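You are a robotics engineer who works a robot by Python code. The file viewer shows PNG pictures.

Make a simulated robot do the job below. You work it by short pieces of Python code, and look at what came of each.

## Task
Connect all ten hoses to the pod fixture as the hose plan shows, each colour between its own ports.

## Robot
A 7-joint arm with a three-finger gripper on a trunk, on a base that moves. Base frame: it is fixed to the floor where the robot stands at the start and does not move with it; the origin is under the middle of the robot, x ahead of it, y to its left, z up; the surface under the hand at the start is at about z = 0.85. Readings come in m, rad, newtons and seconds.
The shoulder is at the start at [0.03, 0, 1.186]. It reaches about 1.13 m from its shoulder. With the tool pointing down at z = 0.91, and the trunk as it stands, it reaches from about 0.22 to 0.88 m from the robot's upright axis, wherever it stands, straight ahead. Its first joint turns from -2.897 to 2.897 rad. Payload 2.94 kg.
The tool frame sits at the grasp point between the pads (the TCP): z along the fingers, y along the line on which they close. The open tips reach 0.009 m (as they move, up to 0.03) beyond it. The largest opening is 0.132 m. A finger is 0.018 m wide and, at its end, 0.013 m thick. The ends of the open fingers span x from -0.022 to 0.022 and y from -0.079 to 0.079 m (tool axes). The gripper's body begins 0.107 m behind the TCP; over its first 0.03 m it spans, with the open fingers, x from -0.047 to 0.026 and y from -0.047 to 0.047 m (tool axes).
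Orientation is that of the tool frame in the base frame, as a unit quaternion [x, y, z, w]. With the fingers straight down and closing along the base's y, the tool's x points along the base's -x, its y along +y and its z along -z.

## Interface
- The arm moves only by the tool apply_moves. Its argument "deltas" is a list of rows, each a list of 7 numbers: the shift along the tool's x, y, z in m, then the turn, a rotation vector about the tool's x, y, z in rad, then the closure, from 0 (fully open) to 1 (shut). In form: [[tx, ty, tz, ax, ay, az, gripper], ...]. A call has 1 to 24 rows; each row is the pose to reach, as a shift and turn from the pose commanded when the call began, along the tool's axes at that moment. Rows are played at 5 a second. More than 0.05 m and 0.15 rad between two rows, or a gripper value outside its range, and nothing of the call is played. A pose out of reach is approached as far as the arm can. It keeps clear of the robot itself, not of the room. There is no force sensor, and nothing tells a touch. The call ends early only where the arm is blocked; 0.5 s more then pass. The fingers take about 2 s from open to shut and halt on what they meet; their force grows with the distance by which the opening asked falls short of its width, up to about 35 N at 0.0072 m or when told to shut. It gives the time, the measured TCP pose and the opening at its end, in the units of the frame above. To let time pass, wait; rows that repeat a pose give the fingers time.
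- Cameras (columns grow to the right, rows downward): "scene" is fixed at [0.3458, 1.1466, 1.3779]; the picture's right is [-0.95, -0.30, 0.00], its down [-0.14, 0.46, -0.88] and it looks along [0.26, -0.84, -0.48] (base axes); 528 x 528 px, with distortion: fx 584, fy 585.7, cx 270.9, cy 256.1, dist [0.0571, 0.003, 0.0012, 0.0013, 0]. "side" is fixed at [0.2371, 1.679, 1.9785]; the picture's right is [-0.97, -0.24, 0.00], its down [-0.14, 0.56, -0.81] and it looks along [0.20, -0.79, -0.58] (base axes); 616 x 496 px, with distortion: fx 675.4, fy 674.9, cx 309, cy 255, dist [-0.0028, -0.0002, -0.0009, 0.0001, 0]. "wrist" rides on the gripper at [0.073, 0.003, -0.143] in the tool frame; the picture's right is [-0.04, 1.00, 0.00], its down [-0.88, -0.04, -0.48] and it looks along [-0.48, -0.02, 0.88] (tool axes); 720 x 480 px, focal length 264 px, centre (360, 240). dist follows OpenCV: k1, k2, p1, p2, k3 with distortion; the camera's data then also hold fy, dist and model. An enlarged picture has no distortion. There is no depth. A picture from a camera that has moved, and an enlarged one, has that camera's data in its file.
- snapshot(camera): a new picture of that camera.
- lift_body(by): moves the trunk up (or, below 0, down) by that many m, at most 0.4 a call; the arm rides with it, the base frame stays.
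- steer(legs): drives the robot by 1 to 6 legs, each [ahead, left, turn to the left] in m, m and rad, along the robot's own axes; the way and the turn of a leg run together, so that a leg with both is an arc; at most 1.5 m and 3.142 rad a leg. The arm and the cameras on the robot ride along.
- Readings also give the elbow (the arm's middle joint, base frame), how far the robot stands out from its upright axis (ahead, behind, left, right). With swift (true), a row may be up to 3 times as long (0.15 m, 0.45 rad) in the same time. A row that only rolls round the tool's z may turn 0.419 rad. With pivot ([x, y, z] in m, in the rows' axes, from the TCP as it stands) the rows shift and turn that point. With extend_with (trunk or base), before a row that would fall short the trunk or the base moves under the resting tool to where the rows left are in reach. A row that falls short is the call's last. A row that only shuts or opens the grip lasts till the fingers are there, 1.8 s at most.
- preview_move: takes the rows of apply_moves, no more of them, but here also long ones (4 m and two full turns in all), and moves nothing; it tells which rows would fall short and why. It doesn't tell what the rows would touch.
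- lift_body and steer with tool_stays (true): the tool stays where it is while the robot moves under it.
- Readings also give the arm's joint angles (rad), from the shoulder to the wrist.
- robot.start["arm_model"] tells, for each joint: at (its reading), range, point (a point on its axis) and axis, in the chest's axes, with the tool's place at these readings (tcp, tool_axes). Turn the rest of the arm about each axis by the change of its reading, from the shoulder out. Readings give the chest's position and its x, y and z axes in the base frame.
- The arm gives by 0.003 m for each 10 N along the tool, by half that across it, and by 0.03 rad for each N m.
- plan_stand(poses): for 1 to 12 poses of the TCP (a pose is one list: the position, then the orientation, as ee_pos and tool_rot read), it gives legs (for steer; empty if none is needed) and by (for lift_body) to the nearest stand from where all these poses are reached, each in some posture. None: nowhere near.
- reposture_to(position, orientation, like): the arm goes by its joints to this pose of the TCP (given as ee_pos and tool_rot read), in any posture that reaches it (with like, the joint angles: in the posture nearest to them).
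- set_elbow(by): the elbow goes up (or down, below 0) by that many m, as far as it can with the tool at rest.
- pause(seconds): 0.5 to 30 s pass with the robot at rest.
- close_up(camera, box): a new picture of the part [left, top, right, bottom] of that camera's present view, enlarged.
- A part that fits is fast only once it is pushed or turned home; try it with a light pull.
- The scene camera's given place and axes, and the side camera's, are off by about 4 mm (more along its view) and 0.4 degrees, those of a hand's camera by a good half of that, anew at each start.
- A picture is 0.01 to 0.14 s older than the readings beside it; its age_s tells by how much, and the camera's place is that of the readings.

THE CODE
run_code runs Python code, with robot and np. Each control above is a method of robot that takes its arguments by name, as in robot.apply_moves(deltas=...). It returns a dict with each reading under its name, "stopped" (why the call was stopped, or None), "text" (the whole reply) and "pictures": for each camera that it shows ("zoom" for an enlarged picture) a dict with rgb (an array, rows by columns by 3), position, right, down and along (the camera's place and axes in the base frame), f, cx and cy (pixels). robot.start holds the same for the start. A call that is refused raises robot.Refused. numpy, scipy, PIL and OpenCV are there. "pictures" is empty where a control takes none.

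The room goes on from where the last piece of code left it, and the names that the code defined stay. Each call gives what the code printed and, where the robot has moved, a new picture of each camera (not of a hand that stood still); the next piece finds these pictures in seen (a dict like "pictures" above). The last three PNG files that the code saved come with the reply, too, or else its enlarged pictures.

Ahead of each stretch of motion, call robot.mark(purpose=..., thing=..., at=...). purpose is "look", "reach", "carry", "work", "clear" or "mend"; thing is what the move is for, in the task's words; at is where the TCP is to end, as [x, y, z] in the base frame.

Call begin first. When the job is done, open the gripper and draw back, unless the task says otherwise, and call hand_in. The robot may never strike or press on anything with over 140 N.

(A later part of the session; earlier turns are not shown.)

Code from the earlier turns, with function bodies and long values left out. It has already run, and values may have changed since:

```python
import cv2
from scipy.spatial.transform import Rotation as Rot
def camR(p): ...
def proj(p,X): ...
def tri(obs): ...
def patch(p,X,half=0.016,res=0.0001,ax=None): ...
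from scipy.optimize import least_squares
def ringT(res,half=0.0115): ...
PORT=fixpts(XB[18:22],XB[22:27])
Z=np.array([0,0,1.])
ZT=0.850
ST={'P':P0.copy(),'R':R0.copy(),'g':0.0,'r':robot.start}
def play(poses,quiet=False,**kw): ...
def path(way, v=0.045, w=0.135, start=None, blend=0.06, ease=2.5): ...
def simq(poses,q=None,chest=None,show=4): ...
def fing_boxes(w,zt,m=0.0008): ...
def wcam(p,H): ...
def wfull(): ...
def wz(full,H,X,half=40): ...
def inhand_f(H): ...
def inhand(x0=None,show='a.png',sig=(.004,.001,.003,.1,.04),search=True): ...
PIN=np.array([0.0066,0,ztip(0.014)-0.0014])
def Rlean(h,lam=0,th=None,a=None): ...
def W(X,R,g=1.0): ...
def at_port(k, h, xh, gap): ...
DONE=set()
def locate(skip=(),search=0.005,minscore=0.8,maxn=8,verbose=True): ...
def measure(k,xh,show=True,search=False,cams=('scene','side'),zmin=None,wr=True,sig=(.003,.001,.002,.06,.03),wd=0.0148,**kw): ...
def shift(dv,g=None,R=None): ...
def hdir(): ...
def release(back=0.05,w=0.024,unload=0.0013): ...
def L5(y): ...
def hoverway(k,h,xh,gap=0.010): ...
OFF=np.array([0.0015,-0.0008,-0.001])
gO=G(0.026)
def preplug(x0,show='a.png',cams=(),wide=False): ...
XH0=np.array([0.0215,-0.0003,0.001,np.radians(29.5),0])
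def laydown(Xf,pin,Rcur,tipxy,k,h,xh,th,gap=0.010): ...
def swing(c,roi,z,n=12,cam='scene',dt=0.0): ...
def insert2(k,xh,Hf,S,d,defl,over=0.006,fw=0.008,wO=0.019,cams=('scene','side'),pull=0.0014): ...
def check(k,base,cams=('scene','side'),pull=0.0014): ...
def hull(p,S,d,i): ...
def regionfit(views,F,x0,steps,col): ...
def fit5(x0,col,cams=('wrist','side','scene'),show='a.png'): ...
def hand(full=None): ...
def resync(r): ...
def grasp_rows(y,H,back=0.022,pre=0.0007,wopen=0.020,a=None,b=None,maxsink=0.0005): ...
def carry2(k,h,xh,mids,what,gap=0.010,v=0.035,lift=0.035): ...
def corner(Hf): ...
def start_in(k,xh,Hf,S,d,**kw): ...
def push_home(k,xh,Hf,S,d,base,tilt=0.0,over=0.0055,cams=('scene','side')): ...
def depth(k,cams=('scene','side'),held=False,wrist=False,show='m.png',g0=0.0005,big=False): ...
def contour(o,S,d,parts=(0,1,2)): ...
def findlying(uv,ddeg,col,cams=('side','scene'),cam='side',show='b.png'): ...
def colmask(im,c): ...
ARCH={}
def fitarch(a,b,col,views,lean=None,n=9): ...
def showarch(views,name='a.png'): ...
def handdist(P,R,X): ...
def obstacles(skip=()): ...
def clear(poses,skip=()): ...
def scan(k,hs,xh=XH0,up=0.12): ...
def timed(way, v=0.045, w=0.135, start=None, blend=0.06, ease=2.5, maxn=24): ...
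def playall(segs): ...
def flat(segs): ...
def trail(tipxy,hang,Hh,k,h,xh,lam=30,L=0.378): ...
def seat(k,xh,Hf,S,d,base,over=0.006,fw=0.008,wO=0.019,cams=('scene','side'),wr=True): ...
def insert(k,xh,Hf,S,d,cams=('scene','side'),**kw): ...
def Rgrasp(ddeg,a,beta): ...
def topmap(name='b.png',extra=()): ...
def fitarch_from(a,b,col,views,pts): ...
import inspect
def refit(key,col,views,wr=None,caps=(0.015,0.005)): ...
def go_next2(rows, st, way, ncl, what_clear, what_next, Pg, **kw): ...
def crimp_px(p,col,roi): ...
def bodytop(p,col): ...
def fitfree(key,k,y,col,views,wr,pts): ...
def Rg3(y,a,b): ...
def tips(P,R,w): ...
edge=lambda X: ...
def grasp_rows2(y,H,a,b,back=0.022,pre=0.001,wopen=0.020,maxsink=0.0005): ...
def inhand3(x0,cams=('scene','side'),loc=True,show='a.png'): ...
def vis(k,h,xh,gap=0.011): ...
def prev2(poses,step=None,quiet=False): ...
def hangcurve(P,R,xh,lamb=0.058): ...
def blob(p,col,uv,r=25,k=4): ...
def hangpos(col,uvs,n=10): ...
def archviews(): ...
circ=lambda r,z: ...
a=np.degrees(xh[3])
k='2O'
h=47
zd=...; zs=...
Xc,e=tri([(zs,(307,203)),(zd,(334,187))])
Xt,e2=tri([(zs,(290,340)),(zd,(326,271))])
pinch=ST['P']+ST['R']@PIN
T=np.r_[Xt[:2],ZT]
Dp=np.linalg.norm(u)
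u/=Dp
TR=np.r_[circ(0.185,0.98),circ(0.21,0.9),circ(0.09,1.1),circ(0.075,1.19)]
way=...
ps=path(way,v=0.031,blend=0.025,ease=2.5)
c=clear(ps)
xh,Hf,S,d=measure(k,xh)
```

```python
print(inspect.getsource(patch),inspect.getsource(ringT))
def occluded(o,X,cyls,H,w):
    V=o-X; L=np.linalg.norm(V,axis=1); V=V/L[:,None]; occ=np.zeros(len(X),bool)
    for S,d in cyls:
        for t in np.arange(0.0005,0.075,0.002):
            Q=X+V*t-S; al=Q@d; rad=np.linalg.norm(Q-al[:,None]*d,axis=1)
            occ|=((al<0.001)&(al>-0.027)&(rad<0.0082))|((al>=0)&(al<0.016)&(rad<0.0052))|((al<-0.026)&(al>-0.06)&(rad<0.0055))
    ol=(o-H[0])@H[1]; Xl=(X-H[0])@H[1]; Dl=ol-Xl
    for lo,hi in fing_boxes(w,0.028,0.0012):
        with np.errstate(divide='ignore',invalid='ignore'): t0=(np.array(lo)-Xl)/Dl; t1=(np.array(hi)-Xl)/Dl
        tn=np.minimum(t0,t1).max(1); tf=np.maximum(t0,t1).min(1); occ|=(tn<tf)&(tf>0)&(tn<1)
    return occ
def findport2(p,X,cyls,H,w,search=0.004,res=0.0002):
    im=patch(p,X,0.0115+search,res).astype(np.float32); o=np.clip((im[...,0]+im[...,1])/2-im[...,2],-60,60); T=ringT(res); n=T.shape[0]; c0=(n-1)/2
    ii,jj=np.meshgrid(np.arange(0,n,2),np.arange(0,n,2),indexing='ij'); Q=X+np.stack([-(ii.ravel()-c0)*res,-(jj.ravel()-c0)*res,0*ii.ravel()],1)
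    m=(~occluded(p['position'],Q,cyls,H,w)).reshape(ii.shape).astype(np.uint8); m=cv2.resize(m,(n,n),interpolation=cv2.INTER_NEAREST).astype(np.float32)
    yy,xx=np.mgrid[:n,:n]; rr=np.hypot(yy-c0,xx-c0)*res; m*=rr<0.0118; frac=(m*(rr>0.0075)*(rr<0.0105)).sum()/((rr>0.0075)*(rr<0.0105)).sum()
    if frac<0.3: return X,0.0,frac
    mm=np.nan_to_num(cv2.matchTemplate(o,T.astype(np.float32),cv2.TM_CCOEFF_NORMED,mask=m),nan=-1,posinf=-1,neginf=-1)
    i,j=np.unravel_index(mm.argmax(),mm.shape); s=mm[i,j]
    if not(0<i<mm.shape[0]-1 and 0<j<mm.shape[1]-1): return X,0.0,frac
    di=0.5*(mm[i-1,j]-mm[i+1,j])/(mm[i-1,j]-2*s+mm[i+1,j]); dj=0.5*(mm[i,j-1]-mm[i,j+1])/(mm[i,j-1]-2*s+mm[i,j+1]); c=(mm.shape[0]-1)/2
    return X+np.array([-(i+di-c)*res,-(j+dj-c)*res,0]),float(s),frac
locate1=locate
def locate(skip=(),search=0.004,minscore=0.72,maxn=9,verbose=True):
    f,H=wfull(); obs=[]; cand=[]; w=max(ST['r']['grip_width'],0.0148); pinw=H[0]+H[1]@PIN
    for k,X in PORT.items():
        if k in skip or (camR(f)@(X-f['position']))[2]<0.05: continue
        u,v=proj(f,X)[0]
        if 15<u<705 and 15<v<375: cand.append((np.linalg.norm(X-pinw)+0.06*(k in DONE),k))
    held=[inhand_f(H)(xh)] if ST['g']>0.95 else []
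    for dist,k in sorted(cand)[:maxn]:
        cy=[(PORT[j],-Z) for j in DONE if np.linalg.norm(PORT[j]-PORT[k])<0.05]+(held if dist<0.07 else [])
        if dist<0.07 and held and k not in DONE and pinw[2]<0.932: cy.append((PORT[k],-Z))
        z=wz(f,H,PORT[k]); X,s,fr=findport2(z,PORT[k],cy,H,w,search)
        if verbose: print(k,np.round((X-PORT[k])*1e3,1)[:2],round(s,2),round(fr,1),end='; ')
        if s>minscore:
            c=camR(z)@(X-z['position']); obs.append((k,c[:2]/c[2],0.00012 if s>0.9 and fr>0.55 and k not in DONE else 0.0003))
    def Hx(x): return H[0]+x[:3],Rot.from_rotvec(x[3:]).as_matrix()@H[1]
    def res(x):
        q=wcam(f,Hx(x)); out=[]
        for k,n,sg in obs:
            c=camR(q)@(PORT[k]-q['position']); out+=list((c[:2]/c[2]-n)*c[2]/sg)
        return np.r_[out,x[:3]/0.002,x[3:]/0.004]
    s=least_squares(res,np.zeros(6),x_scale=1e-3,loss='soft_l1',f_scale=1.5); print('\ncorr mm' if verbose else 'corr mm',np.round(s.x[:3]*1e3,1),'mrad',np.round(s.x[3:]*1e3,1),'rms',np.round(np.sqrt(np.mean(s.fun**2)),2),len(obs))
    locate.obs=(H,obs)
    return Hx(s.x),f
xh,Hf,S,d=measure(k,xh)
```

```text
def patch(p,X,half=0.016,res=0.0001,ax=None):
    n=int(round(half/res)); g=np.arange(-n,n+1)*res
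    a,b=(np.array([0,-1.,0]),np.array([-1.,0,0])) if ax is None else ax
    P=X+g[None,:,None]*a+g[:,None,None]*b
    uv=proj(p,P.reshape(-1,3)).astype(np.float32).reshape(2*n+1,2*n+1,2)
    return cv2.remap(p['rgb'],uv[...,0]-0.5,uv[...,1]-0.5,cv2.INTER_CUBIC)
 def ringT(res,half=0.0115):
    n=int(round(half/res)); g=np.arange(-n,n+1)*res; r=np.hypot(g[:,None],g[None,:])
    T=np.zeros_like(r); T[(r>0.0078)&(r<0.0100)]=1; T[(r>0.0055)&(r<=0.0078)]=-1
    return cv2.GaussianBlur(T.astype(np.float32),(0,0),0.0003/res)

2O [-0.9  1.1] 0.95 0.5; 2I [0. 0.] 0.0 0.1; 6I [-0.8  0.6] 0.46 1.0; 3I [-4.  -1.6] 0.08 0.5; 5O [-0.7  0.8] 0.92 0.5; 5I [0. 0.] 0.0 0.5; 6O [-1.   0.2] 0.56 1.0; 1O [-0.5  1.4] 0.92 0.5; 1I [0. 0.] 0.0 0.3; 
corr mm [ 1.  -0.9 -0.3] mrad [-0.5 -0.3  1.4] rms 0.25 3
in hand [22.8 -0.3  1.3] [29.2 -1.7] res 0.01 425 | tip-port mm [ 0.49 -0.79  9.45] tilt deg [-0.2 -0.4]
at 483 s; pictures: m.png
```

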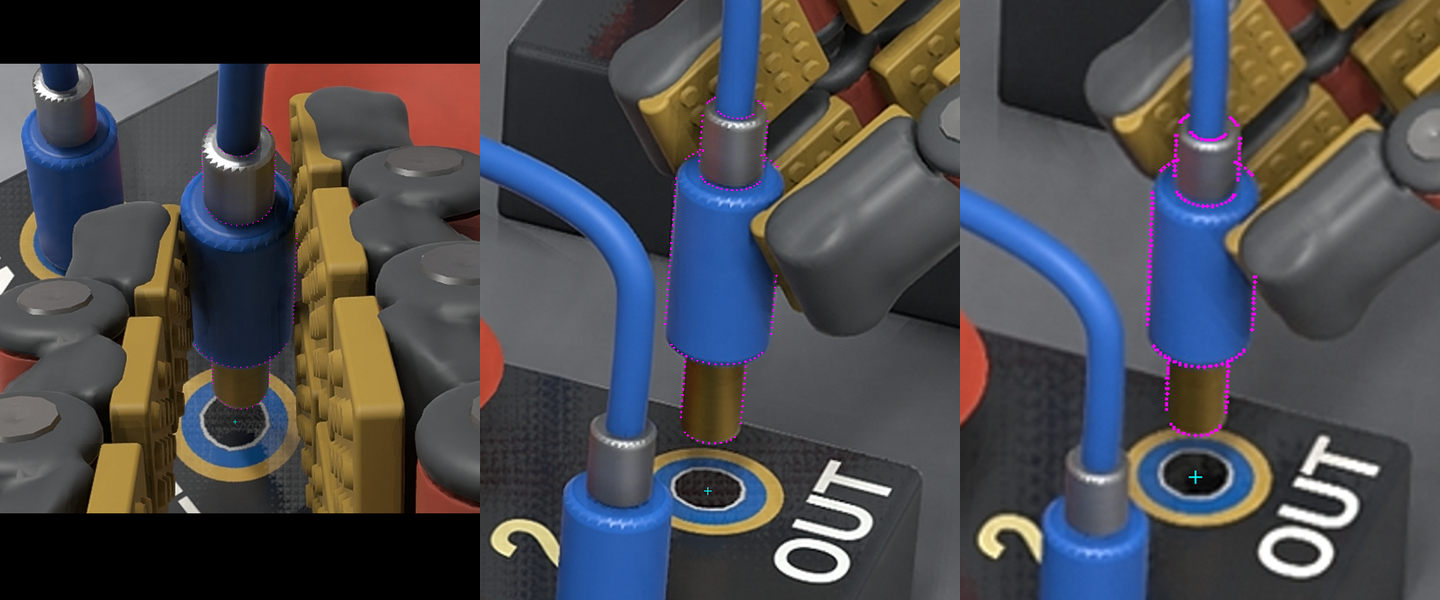

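```python
locate.__defaults__=((),0.004,0.72,15,True)
xh,Hf,S,d=measure(k,xh,show=False)
insert('2O',xh,Hf,S,d,fw=0.009)
```

```text
2O [-0.9  1.1] 0.95 0.5; 2I [0. 0.] 0.0 0.1; 6I [-0.8  0.6] 0.46 1.0; 3I [0. 0.] 0.0 0.5; 5O [-0.7  0.8] 0.91 0.5; 5I [0. 0.] 0.0 0.5; 6O [-1.   0.2] 0.56 1.0; 1O [-0.5  1.4] 0.92 0.5; 1I [0. 0.] 0.0 0.3; 4O [0.1 1.5] 0.91 0.5; VENT [1.1 0.2] 0.75 1.0; SA [0.9 0. ] 0.95 1.0; SB [ 0.7 -0.2] 0.94 1.0; 4I [0.3 1.7] 0.87 0.5; VB [1.2 0.6] 0.91 0.5; 
corr mm [ 1.5 -0.9 -0.5] mrad [0.6 2.6 2.8] rms 0.43 9
in hand [22.7 -0.4  0.9] [29.4 -1.7] res 0.00 429 | tip-port mm [ 0.56 -0.78  9.32] tilt deg [-0.2 -0.1]
t 484.6 pos [0.4129 0.4421 0.9347] err mm [ 1.   0.2 -0.4] rot mrad [ 7.1 -2.3  3.4] w 0.0135 q [0.595, 0.176, 0.876, 2.257, 1.829, 1.103, -0.222] stopped None
corr mm [ 0.8 -0.9  1.2] mrad [0.6 3.1 2.6] rms 0.44 9
in hand [22.7 -0.3  1. ] [29.1 -1.5] res 0.01 366 | tip-port mm [-0.06 -0.37 -4.72] tilt deg [-0.  -0.1]
corner minus shoulder mm -3.1
corr mm [ 1.1 -1.1  0.9] mrad [1.4 3.4 2.2] rms 0.46 9
in hand [22.6 -0.3  1. ] [28.8 -1.3] res 0.00 339 | tip-port mm [-0.04 -0.62 -9.53] tilt deg [ 0.2 -0.2]
stage 1: arm gives 2.0 mm, corner 2.0 mm
t 488.7 pos [0.4189 0.4472 0.9296] err mm [ 0.7 -1.2  4.2] rot mrad [10.8 -6.6  5. ] w 0.014 q [0.557, 0.19, 0.888, 2.232, 1.862, 1.112, -0.222] stopped None
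corr mm [0.2 0.2 0.4] mrad [0.3 4.3 3.2] rms 0.49 9
2O shoulder gap mm -0.14 at [-0.  -0.1] tilt [0.1 0.9] res 0.01 170
pressed: arm gives 5.6 mm, finger corner 2.4 mm
t 490.0 pos [0.4196 0.448  0.9315] err mm [ 1.4 -0.4 -1.1] rot mrad [0.  5.4 0.9] w 0.014 q [0.55, 0.173, 0.885, 2.248, 1.876, 1.1, -0.218] stopped None
corr mm [ 1.   0.1 -0. ] mrad [0.9 2.1 2.9] rms 0.41 8
2O shoulder gap mm -0.06 at [ 0.  -0.1] tilt [-0.8 -0.4] res 0.02 174
pulled: arm gives 1.3 mm, hand rose 0.3 mm
at 490 s; pictures: scene, wrist, side, m.png
```

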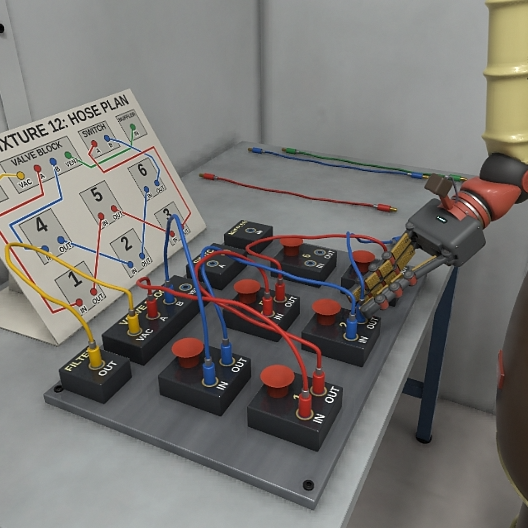

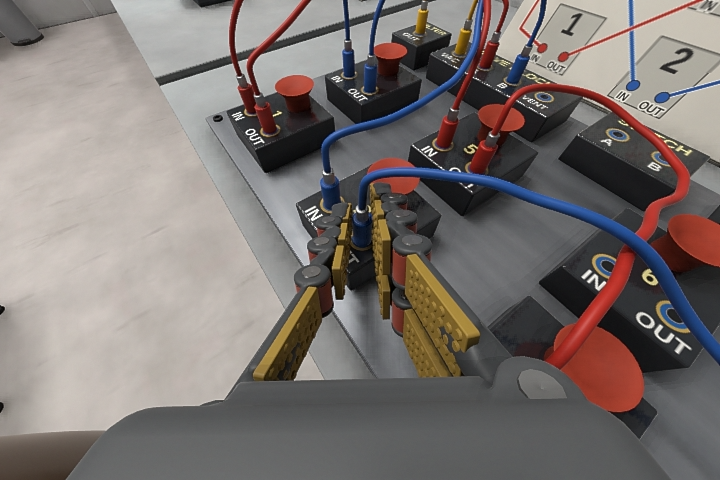

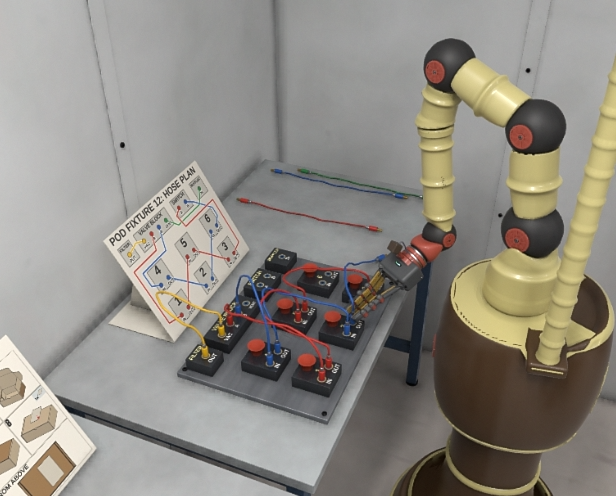

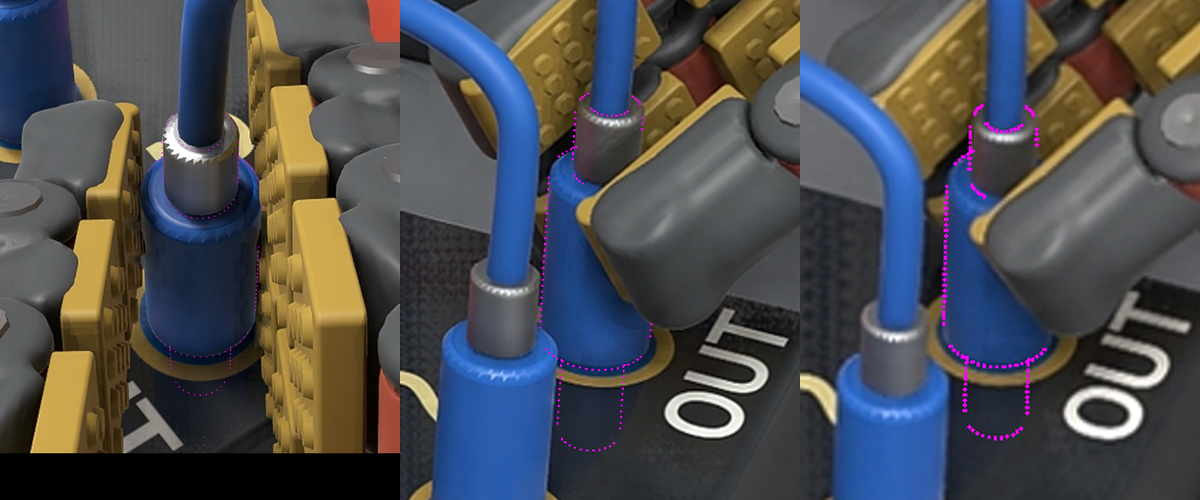

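```python
DONE.add('2O')
rows,st,wb=release(unload=ST['pull'],back=0.035,w=0.021)
way=[wb,W((0.395,0.40,1.03),Rlean(50,18),gO),W((0.41,0.27,1.08),Rlean(58,58),gO),W((0.41,0.19,1.05),Rlean(62,84),gO)]
ps=path(way,start=st); simq(ps,show=3); t=prev2(ps); c=clear(ps[1:],skip=('2O',)); print(c,'trunk',min(handdist(p,r,TR).min() for p,r,g in ps))
assert 'every row' in t
go_next2(rows,st,way,1,'blue hose at pod 2 OUT','free end of the blue hose',(0.41,0.14,0.885),w=0.125)
```

```text
0 [0.4136 0.4435 0.9364] [ 0.58  0.17  0.88  2.26  1.85  1.09 -0.22] 
3 [0.385  0.3938 1.0212] [ 0.67 -0.04  0.45  2.52  1.42  0.83  0.29] 
6 [0.3914 0.3324 1.0706] [ 0.55 -0.05  0.08  2.51  0.73  0.68  1.06] 
9 [0.4047 0.2684 1.1011] [ 0.41  0.02 -0.03  2.37  0.09  0.77  1.66] 
12 [0.4108 0.2095 1.0828] [ 0.29  0.15 -0.01  2.29 -0.43  0.83  2.09] 
14 [0.4121 0.194  1.0763] [ 0.27  0.19  0.01  2.27 -0.55  0.85  2.2 ] 
every row is in reach
{'5O-3I': 23, 'plug3I': 27, '4O-2I': 38} trunk 0.04342954520525068
t 492.5 pos [0.399  0.4259 0.9515] err mm [ 2.  -0.6 -1. ] rot mrad [ 6.5 -2.6  0.9] w 0.0209 q [0.689, 0.136, 0.84, 2.304, 1.726, 1.079, -0.194] stopped None
t 495.8 pos [0.4128 0.1935 1.0753] err mm [ 0.7 -0.5 -1. ] rot mrad [-1.3 -1.1  1.2] w 0.0255 q [0.269, 0.016, 0.314, 2.107, -0.541, 0.876, 2.18] stopped None
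at 496 s; pictures: scene, wrist, side
```

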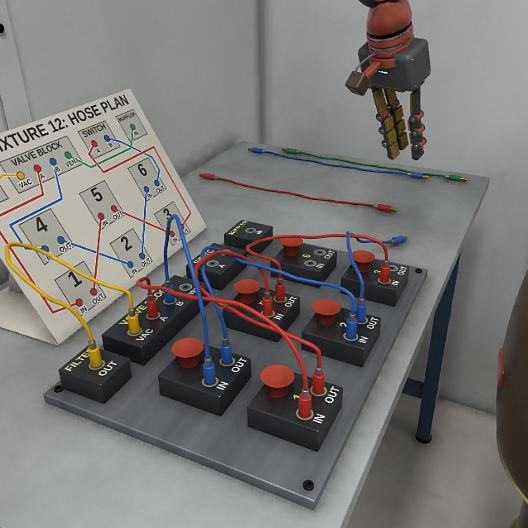

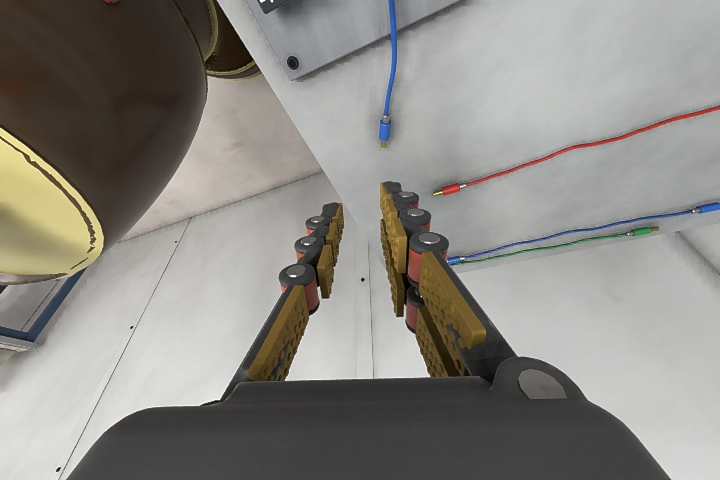

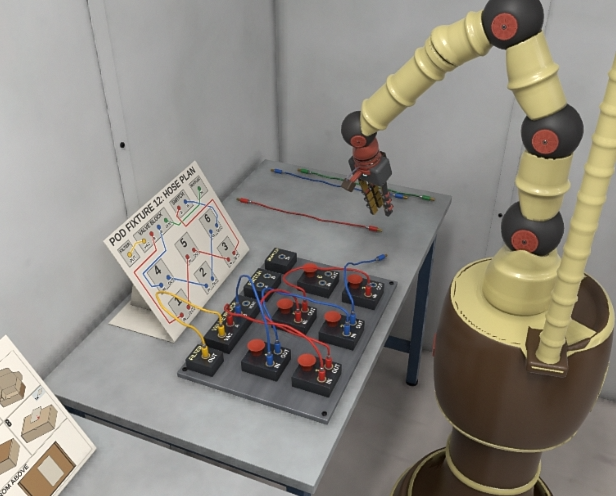

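```python
yR=findlying((381,258),-115,'blue',cams=('wrist','side','scene')); print(yR)
V_=archviews(); A0=ARCH['5O-3I'].copy()
fitarch_from('5O','3I','red',V_,[(0.565,0.43,0.962),(0.61,0.385,0.95),(0.61,0.325,0.955),(0.52,0.32,0.965),(0.43,0.34,0.97)]); print(ARCH['5O-3I'][::4])
P=fitfree('free','2O',yR,'blue',V_,None,[(0.44,0.445,0.97),(0.46,0.39,0.98),(0.47,0.31,0.97),(0.455,0.24,0.93),(0.44,0.18,0.885)]); print(P[::4])
showarch(V_,'c.png')
```

```text
plug [0.4103 0.1252] -119.6 table dz -0.5 mm, incline 11.4 deg res 0.00 165
[ 0.4103  0.1252 -2.0868  0.0019  0.1989]
5O 3I cost 94 top [0.4573 0.3419 0.9675] xmax [0.6216 0.3837 0.9432]
[[0.5527 0.4426 0.9335]
 [0.5602 0.4412 0.9511]
 [0.5779 0.4354 0.9595]
 [0.5986 0.4234 0.9579]
 [0.6153 0.4053 0.95  ]
 [0.6216 0.3837 0.9432]
 [0.6134 0.3616 0.9425]
 [0.594  0.3442 0.9455]
 [0.5684 0.3361 0.9481]
 [0.5399 0.3362 0.9506]
 [0.511  0.3391 0.9555]
 [0.4833 0.3409 0.963 ]
 [0.4573 0.3419 0.9675]
 [0.4334 0.3432 0.9628]
 [0.416  0.3444 0.9486]]
free cost 51
[[0.4291 0.4614 0.9335]
 [0.4345 0.4523 0.9507]
 [0.446  0.4308 0.962 ]
 [0.4566 0.4057 0.9656]
 [0.4641 0.3809 0.9626]
 [0.4701 0.3557 0.9568]
 [0.4757 0.3299 0.9506]
 [0.48   0.3044 0.9427]
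 [0.4817 0.2803 0.9313]
 [0.4791 0.2579 0.9178]
 [0.4707 0.2374 0.9058]
 [0.4566 0.2183 0.897 ]
 [0.4423 0.1992 0.8889]
 [0.4331 0.179  0.8787]
 [0.4272 0.1588 0.8684]]
at 496 s; pictures: b.png, c.png
```

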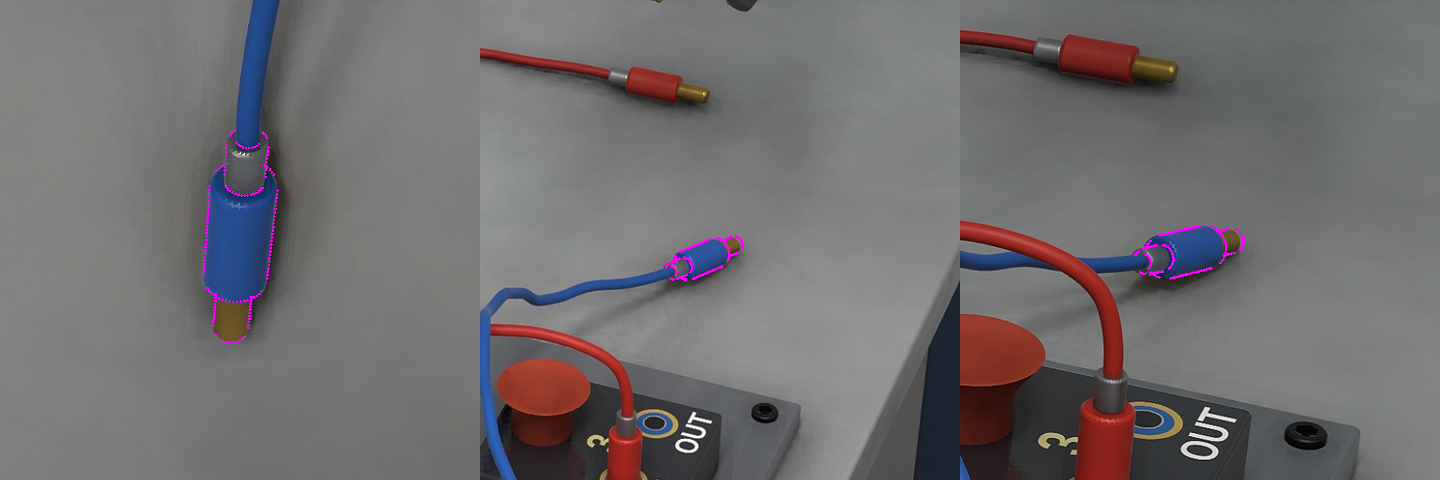

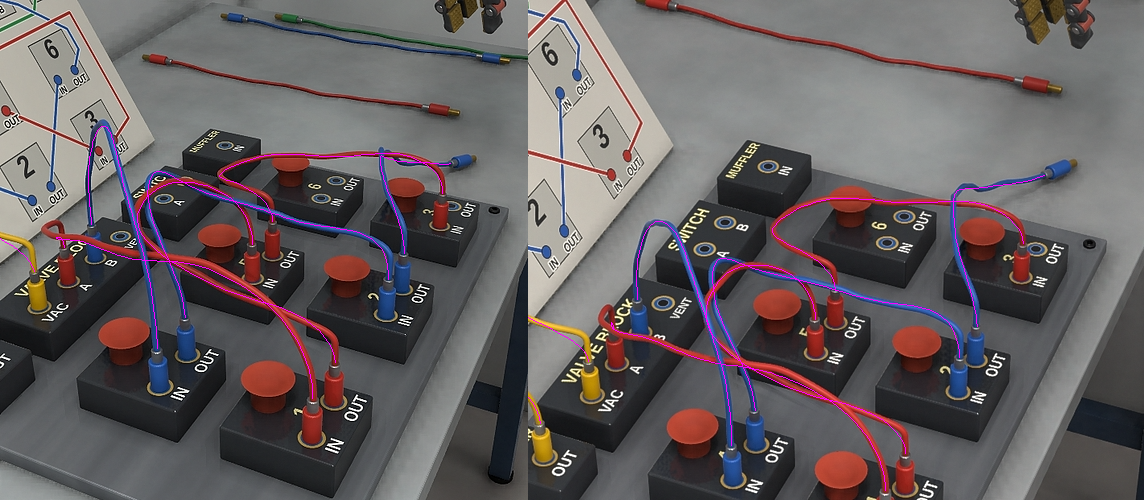

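```python
S,d=L5(yR); Rg=Rg3(yR,19,9); Pg=S-0.022*d-Rg@PIN; print(np.round((tips(Pg,Rg,0.02)[:,2]-0.85)*1e3,1))
ps=path([(Pg-0.10*Rg[:,2],Rg,gO),(Pg-0.04*Rg[:,2],Rg,gO)],v=0.04); print(clear(ps+[(Pg,Rg,1)],skip=('free',)),min(handdist(Pg,Rg,ARCH['free'][:-8])))
play(ps); y,H=fit5(yR,'blue')
```

```text
[ 5.1  7.  10.9 12.7 15.3  6.2  4.4]
{} 0.026888414516140886
t 497.7 pos [0.4155 0.1498 0.9237] err mm [ 1.5 -1.1 -0.7] rot mrad [-0.3  1.9  2.7] w 0.0255 q [0.407, 0.112, 0.637, 2.025, -0.948, 0.431, 2.621] stopped None
plug [0.41   0.1259] -119.5 table dz 0.8 mm, incline 11.6 deg res 0.01 159
at 498 s; pictures: scene, wrist, side, a.png
```

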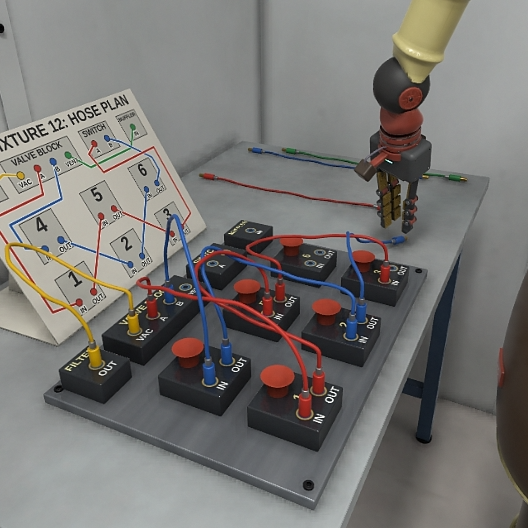

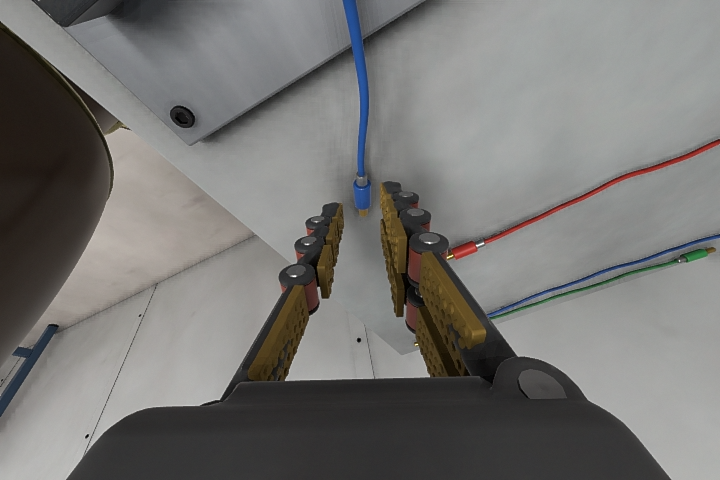

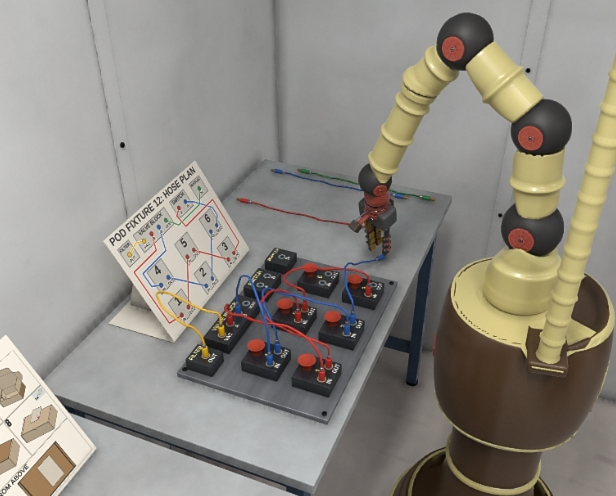

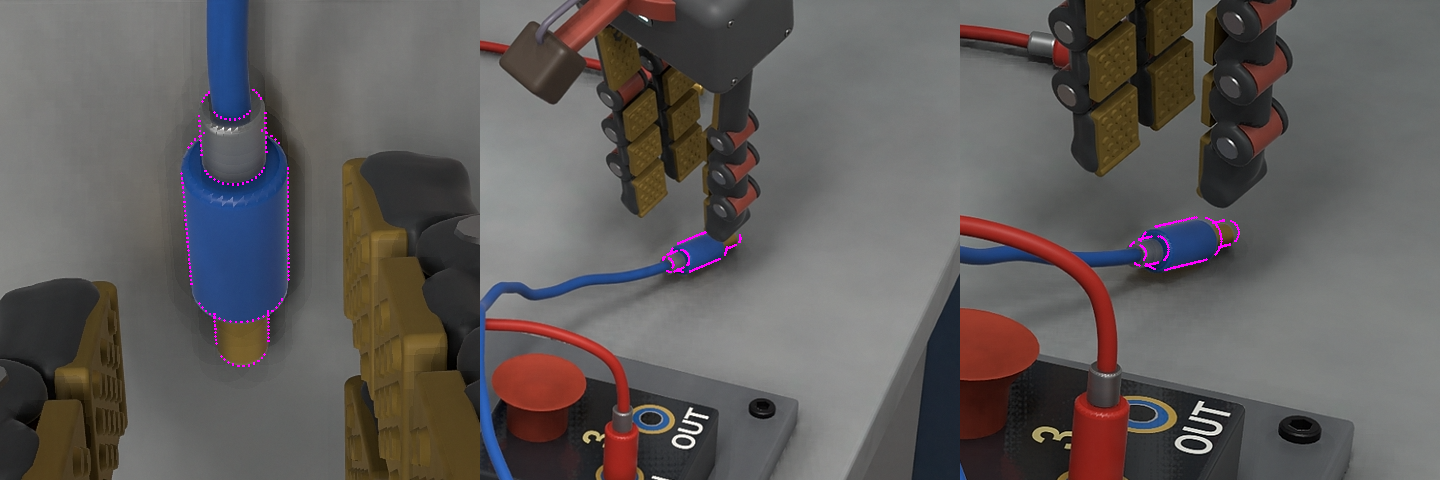

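```python
play(grasp_rows2(y,H,18.5,9,maxsink=0.0008)); xh=XH0.copy(); xh=inhand3(xh,loc=False)
```

```text
room 5.2 sink 0.8 up 0.0 in-hand angle 30.1
t 499.9 pos [0.4153 0.1371 0.8855] err mm [ 1.5 -1.4 -1.2] rot mrad [-1.3  2.  -3.5] w 0.0141 q [0.438, 0.148, 0.738, 1.939, -1.051, 0.389, 2.707] stopped None
in hand [20.6 -0.2 -0.9] [28.1 -0.5] res 0.01 244 [0.4046 0.1155 0.8581] [-0.502  -0.8487 -0.1664]
at 500 s; pictures: scene, wrist, side, a.png
```

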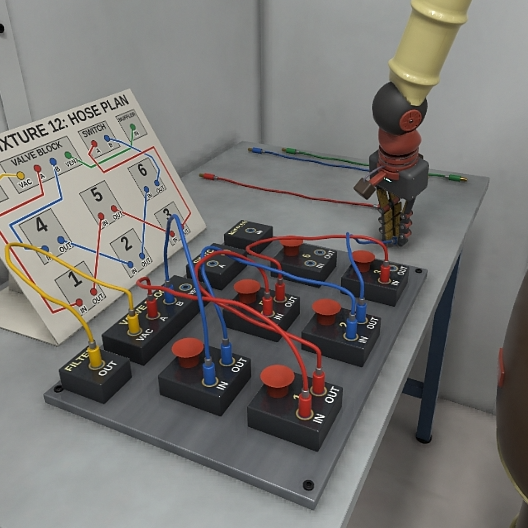

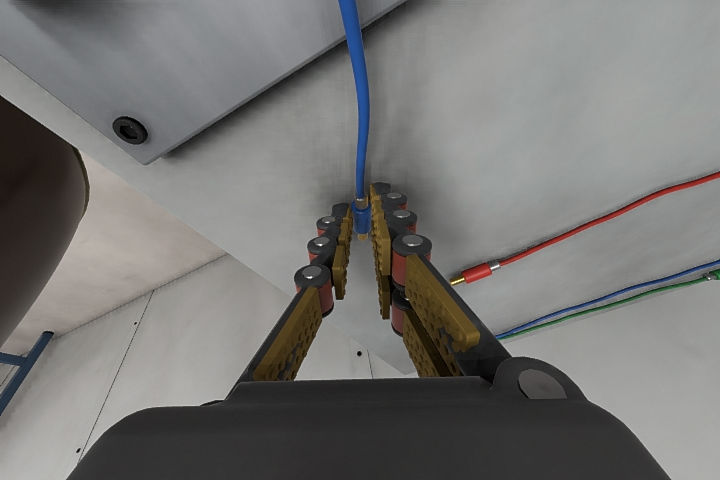

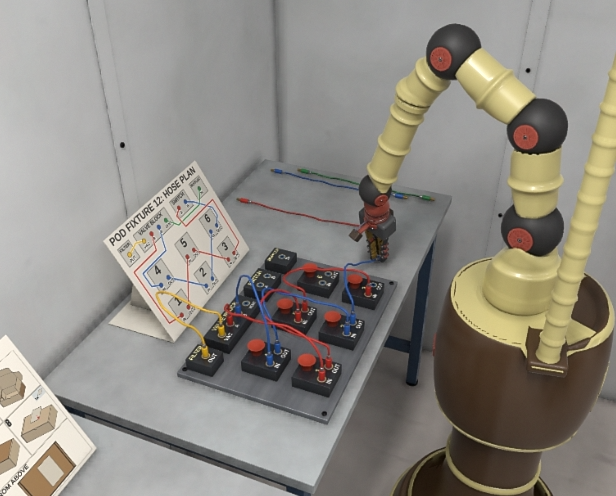

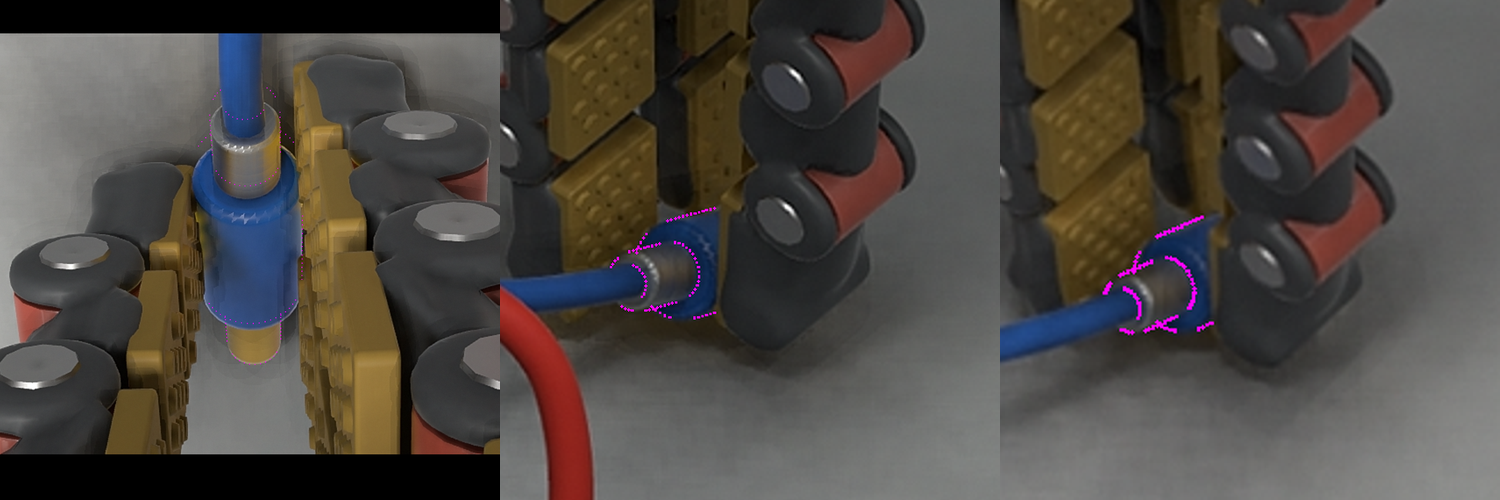

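```python
xh,H,vw=inhand(XH0,show=None); a=np.degrees(xh[3]); k='6I'; h=50
Ph,Rh,_=at_port(k,h,xh,0.010); Ph=Ph+OFF
way=[shift([0,0,0.035]),W((0.44,0.15,0.97),Rlean(57,62,a=a)),W((0.49,0.215,1.0),Rlean(52,32,40,a=a)),(Ph+np.array([-0.022,-0.05,0.02]),Rlean(h,4,40,a=a),1)]
ps=path(way,blend=0.03,v=0.033); print(len(ps),clear(ps,skip=('free',))); assert 'every row' in prev2(ps)
robot.mark(purpose='carry',thing='blue hose to pod 6 IN',at=[float(v) for v in Ph]); play(ps)
xh,Hf,S,d=measure(k,xh,search=True)
```

```text
in hand mm [23.57 -0.23 -0.38] deg [30.2 -0.6] res 0.056 123 sd [0.8 0.  0.7 5.7 2.1]
14 {'cups': 35}
every row is in reach
t 503.7 pos [0.4986 0.2548 0.9716] err mm [ 0.4 -0.8 -0.1] rot mrad [ 2.7 -1.2  2.1] w 0.0141 q [0.82, 0.368, 0.504, 1.995, 1.271, 1.037, 0.33] stopped None
6O [0. 0.] 0.0 0.0; 6I [-0.7  0.5] 0.75 0.7; 3O [-0.7  0.6] 0.97 1.0; M [-0.7  0. ] 0.96 1.0; SB [-0.3  0.2] 0.96 1.0; 3I [-0.6  0.4] 0.93 0.5; SA [-0.2  0.3] 0.96 1.0; 5O [-0.7  0.2] 0.91 0.5; VENT [0.1 0.3] 0.96 1.0; 2O [-0.4  0.1] 0.9 0.5; 5I [0. 0.] 0.0 0.3; 2I [0. 0.] 0.0 0.3; VB [0.7 0.1] 0.1 0.5; VA [-0.2  0.3] 0.47 0.5; 4O [-0.2 -0.2] 0.72 0.6; 
corr mm [ 1.2 -0.5  0.1] mrad [0.5 2.6 2.9] rms 0.37 9
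in hand [22.8 -0.3 -1.3] [29.9 -0.2] res 0.01 408 | tip-port mm [-24.91 -54.01  28.66] tilt deg [-3.5 -2.5]
at 504 s; pictures: scene, wrist, side, m.png
```

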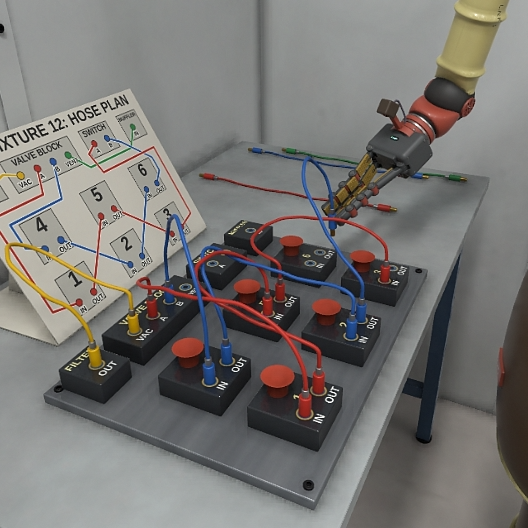

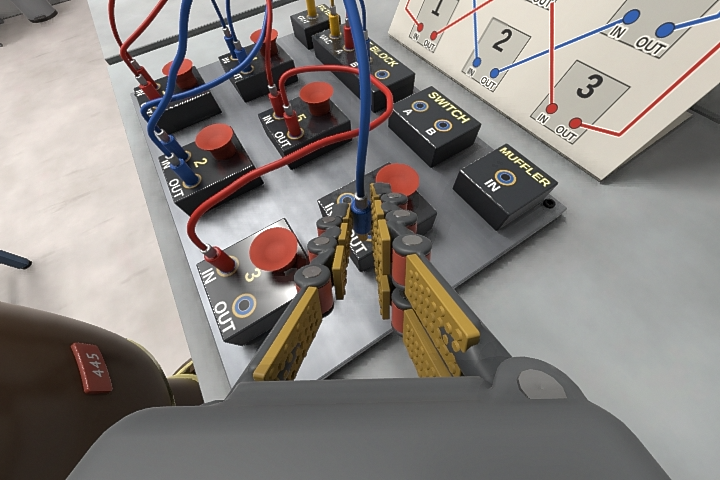

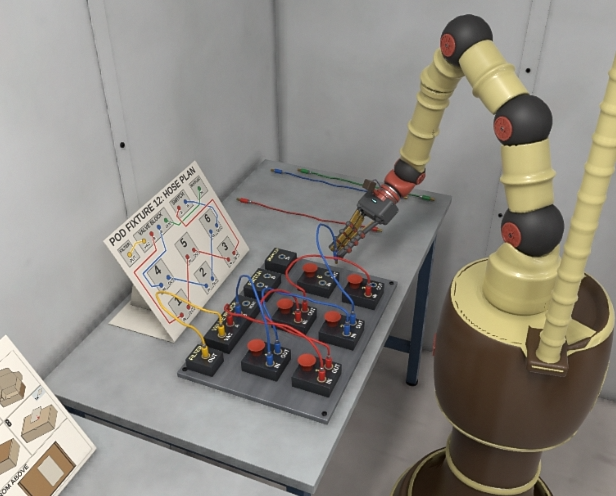

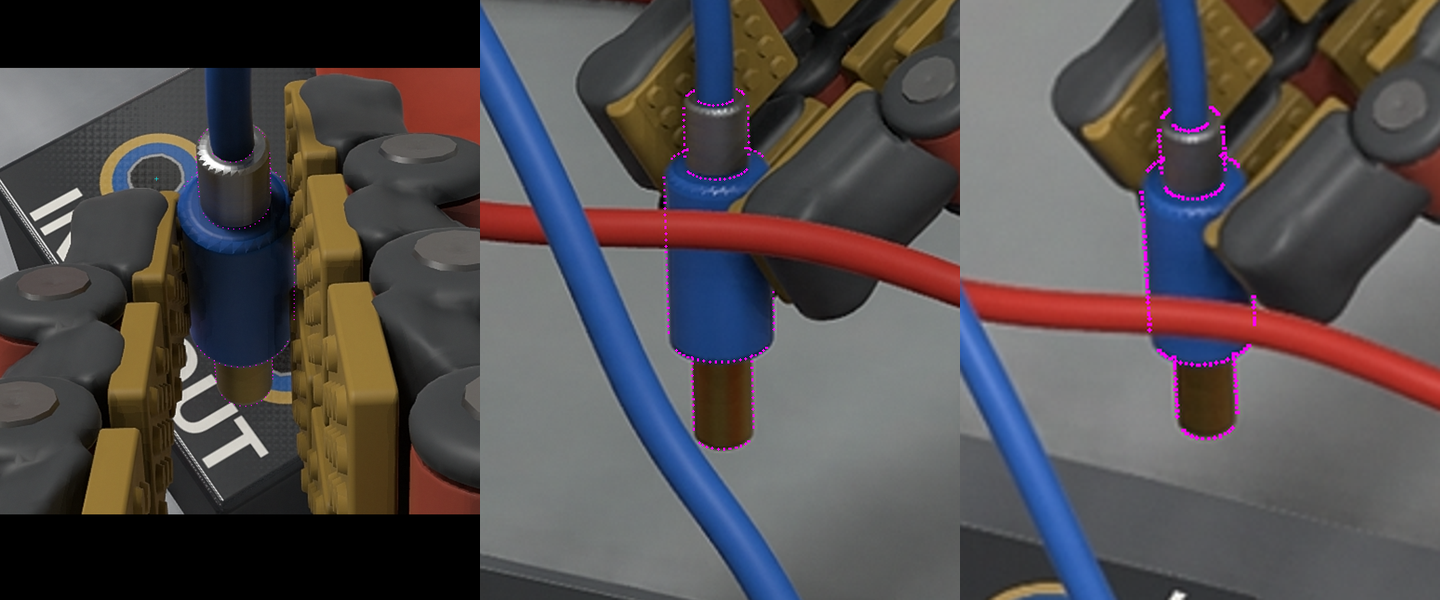

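```python
V_=archviews(); f,H=wfull(); ARCH.pop('free'); ARCH['5O-3I']=0.65*A0+0.35*ARCH['5O-3I']; refit('5O-3I','red',V_,f); print(ARCH['5O-3I'][24:48:4])
Ph,Rh,_=at_port(k,h,xh,0.010); Ph=Ph+np.array([0.0005,0.0005,-0.0003])
ps=path([(Ph+np.array([-0.012,-0.022,0.003]),Rh,1),(Ph,Rh,1)],v=0.02,blend=0.01,ease=1.5); print(len(ps),clear(ps))
play(ps); xh,Hf,S,d=measure(k,xh)
```

```text
5O-3I cost 48 top [0.4767 0.3305 0.982 ]
[[0.6028 0.3444 0.9677]
 [0.584  0.3263 0.971 ]
 [0.5592 0.3191 0.9744]
 [0.5316 0.3209 0.9779]
 [0.504  0.3251 0.9808]
 [0.4767 0.3305 0.982 ]]
5 {'5O-3I': 3, 'cups': 7}
t 505.1 pos [0.5184 0.3072 0.9511] err mm [-1.5 -0.3 -0.4] rot mrad [-0.1 -1.1 -4.5] w 0.0141 q [0.721, 0.394, 0.581, 1.993, 1.457, 1.061, 0.192] stopped None
6I [-1.4  0.5] 0.96 0.5; 6O [0. 0.] 0.0 0.1; SB [-0.8  0. ] 0.96 1.0; M [-1.1 -0.3] 0.96 1.0; SA [-0.6  0.1] 0.96 1.0; 5O [-1.2  0.2] 0.91 0.5; 3I [-1.3  0.7] 0.92 0.5; VENT [-0.3  0. ] 0.39 1.0; 5I [0. 0.] 0.0 0.3; 2O [-0.9  0.3] 0.9 0.5; 2I [-0.5  0.2] 0.87 0.3; VB [ 0.2 -0.3] 0.16 0.5; VA [-0.4 -0.2] 0.89 0.5; 4O [-0.6 -0.3] 0.81 0.6; 1O [-0.5 -0.6] 0.49 0.6; 
corr mm [ 1.7 -0.5 -0.2] mrad [1.8 2.5 4. ] rms 0.4 10
in hand [22.9 -0.3 -1.2] [30.  -0.1] res 0.01 418 | tip-port mm [-1.03  0.21  9.93] tilt deg [-0.   0.1]
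at 505 s; pictures: scene, wrist, side, m.png
```

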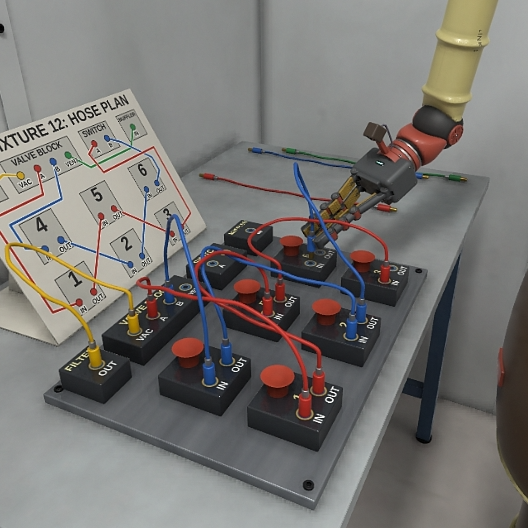

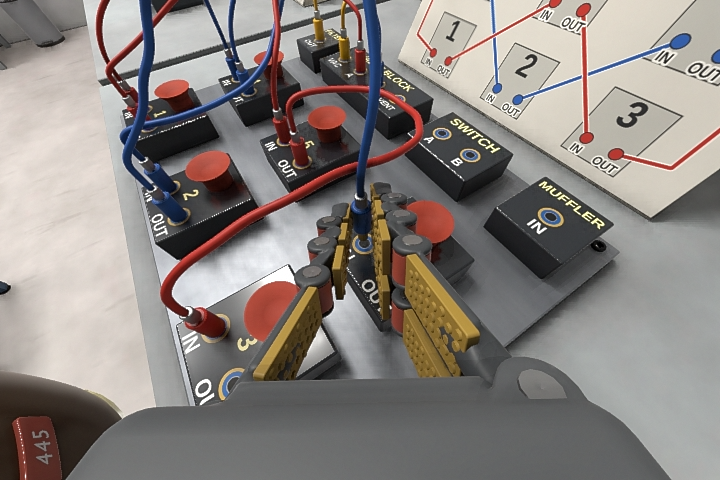

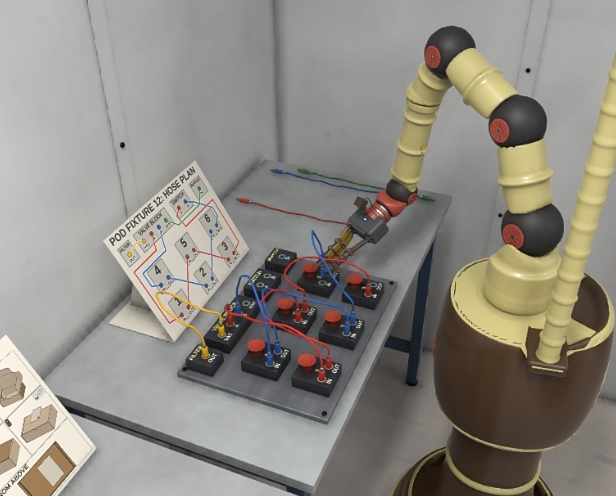

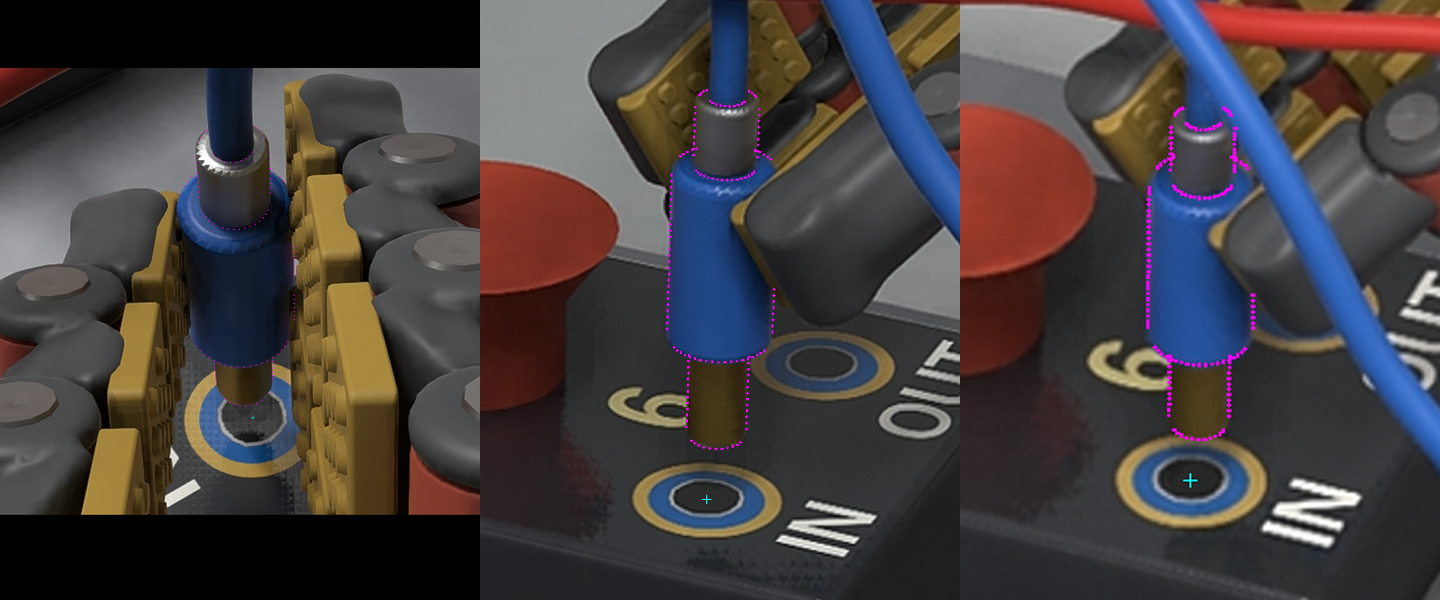

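```python
insert('6I',xh,Hf,S,d,fw=0.006)
```

```text
t 506.6 pos [0.5215 0.3069 0.9352] err mm [ 0.7 -0.5 -0.9] rot mrad [ 6.  -0.4 -2. ] w 0.0141 q [0.719, 0.429, 0.595, 1.965, 1.468, 1.063, 0.168] stopped None
corr mm [0.6 0.3 0.8] mrad [0.4 2.7 3. ] rms 0.36 11
in hand [22.7 -0.2 -1.2] [29.9 -0.1] res 0.00 350 | tip-port mm [ 0.01 -0.03 -4.56] tilt deg [-0.   0.1]
corner minus shoulder mm -3.2
corr mm [ 0.5  0.4 -0.4] mrad [1.1 2.8 2.6] rms 0.35 10
in hand [22.9 -0.2 -1.2] [29.5  0.2] res 0.00 322 | tip-port mm [ 0.03 -0.35 -9.41] tilt deg [ 0.1 -0.1]
stage 1: arm gives 2.4 mm, corner 2.3 mm
t 510.6 pos [0.525 0.312 0.931] err mm [ 0.3 -0.   4.6] rot mrad [12.4 -8.4  1.9] w 0.0141 q [0.707, 0.445, 0.604, 1.95, 1.484, 1.066, 0.159] stopped None
corr mm [ 1.  -0.3  0.2] mrad [0.3 3.4 2.8] rms 0.36 10
6I shoulder gap mm -0.29 at [-0.1 -0.1] tilt [-0.2  0.7] res 0.01 161
pressed: arm gives 5.1 mm, finger corner 1.9 mm
t 511.8 pos [0.5254 0.3125 0.9314] err mm [ 0.7  0.5 -1.7] rot mrad [0.7 3.9 3.3] w 0.0141 q [0.703, 0.429, 0.602, 1.962, 1.487, 1.052, 0.162] stopped None
corr mm [ 0.7 -0.2  0.6] mrad [0.3 1.9 0.7] rms 0.28 10
6I shoulder gap mm -0.19 at [-0.1  0. ] tilt [-1.2 -0.2] res 0.01 167
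pulled: arm gives 1.3 mm, hand rose 0.3 mm
at 512 s; pictures: scene, wrist, side, m.png
```

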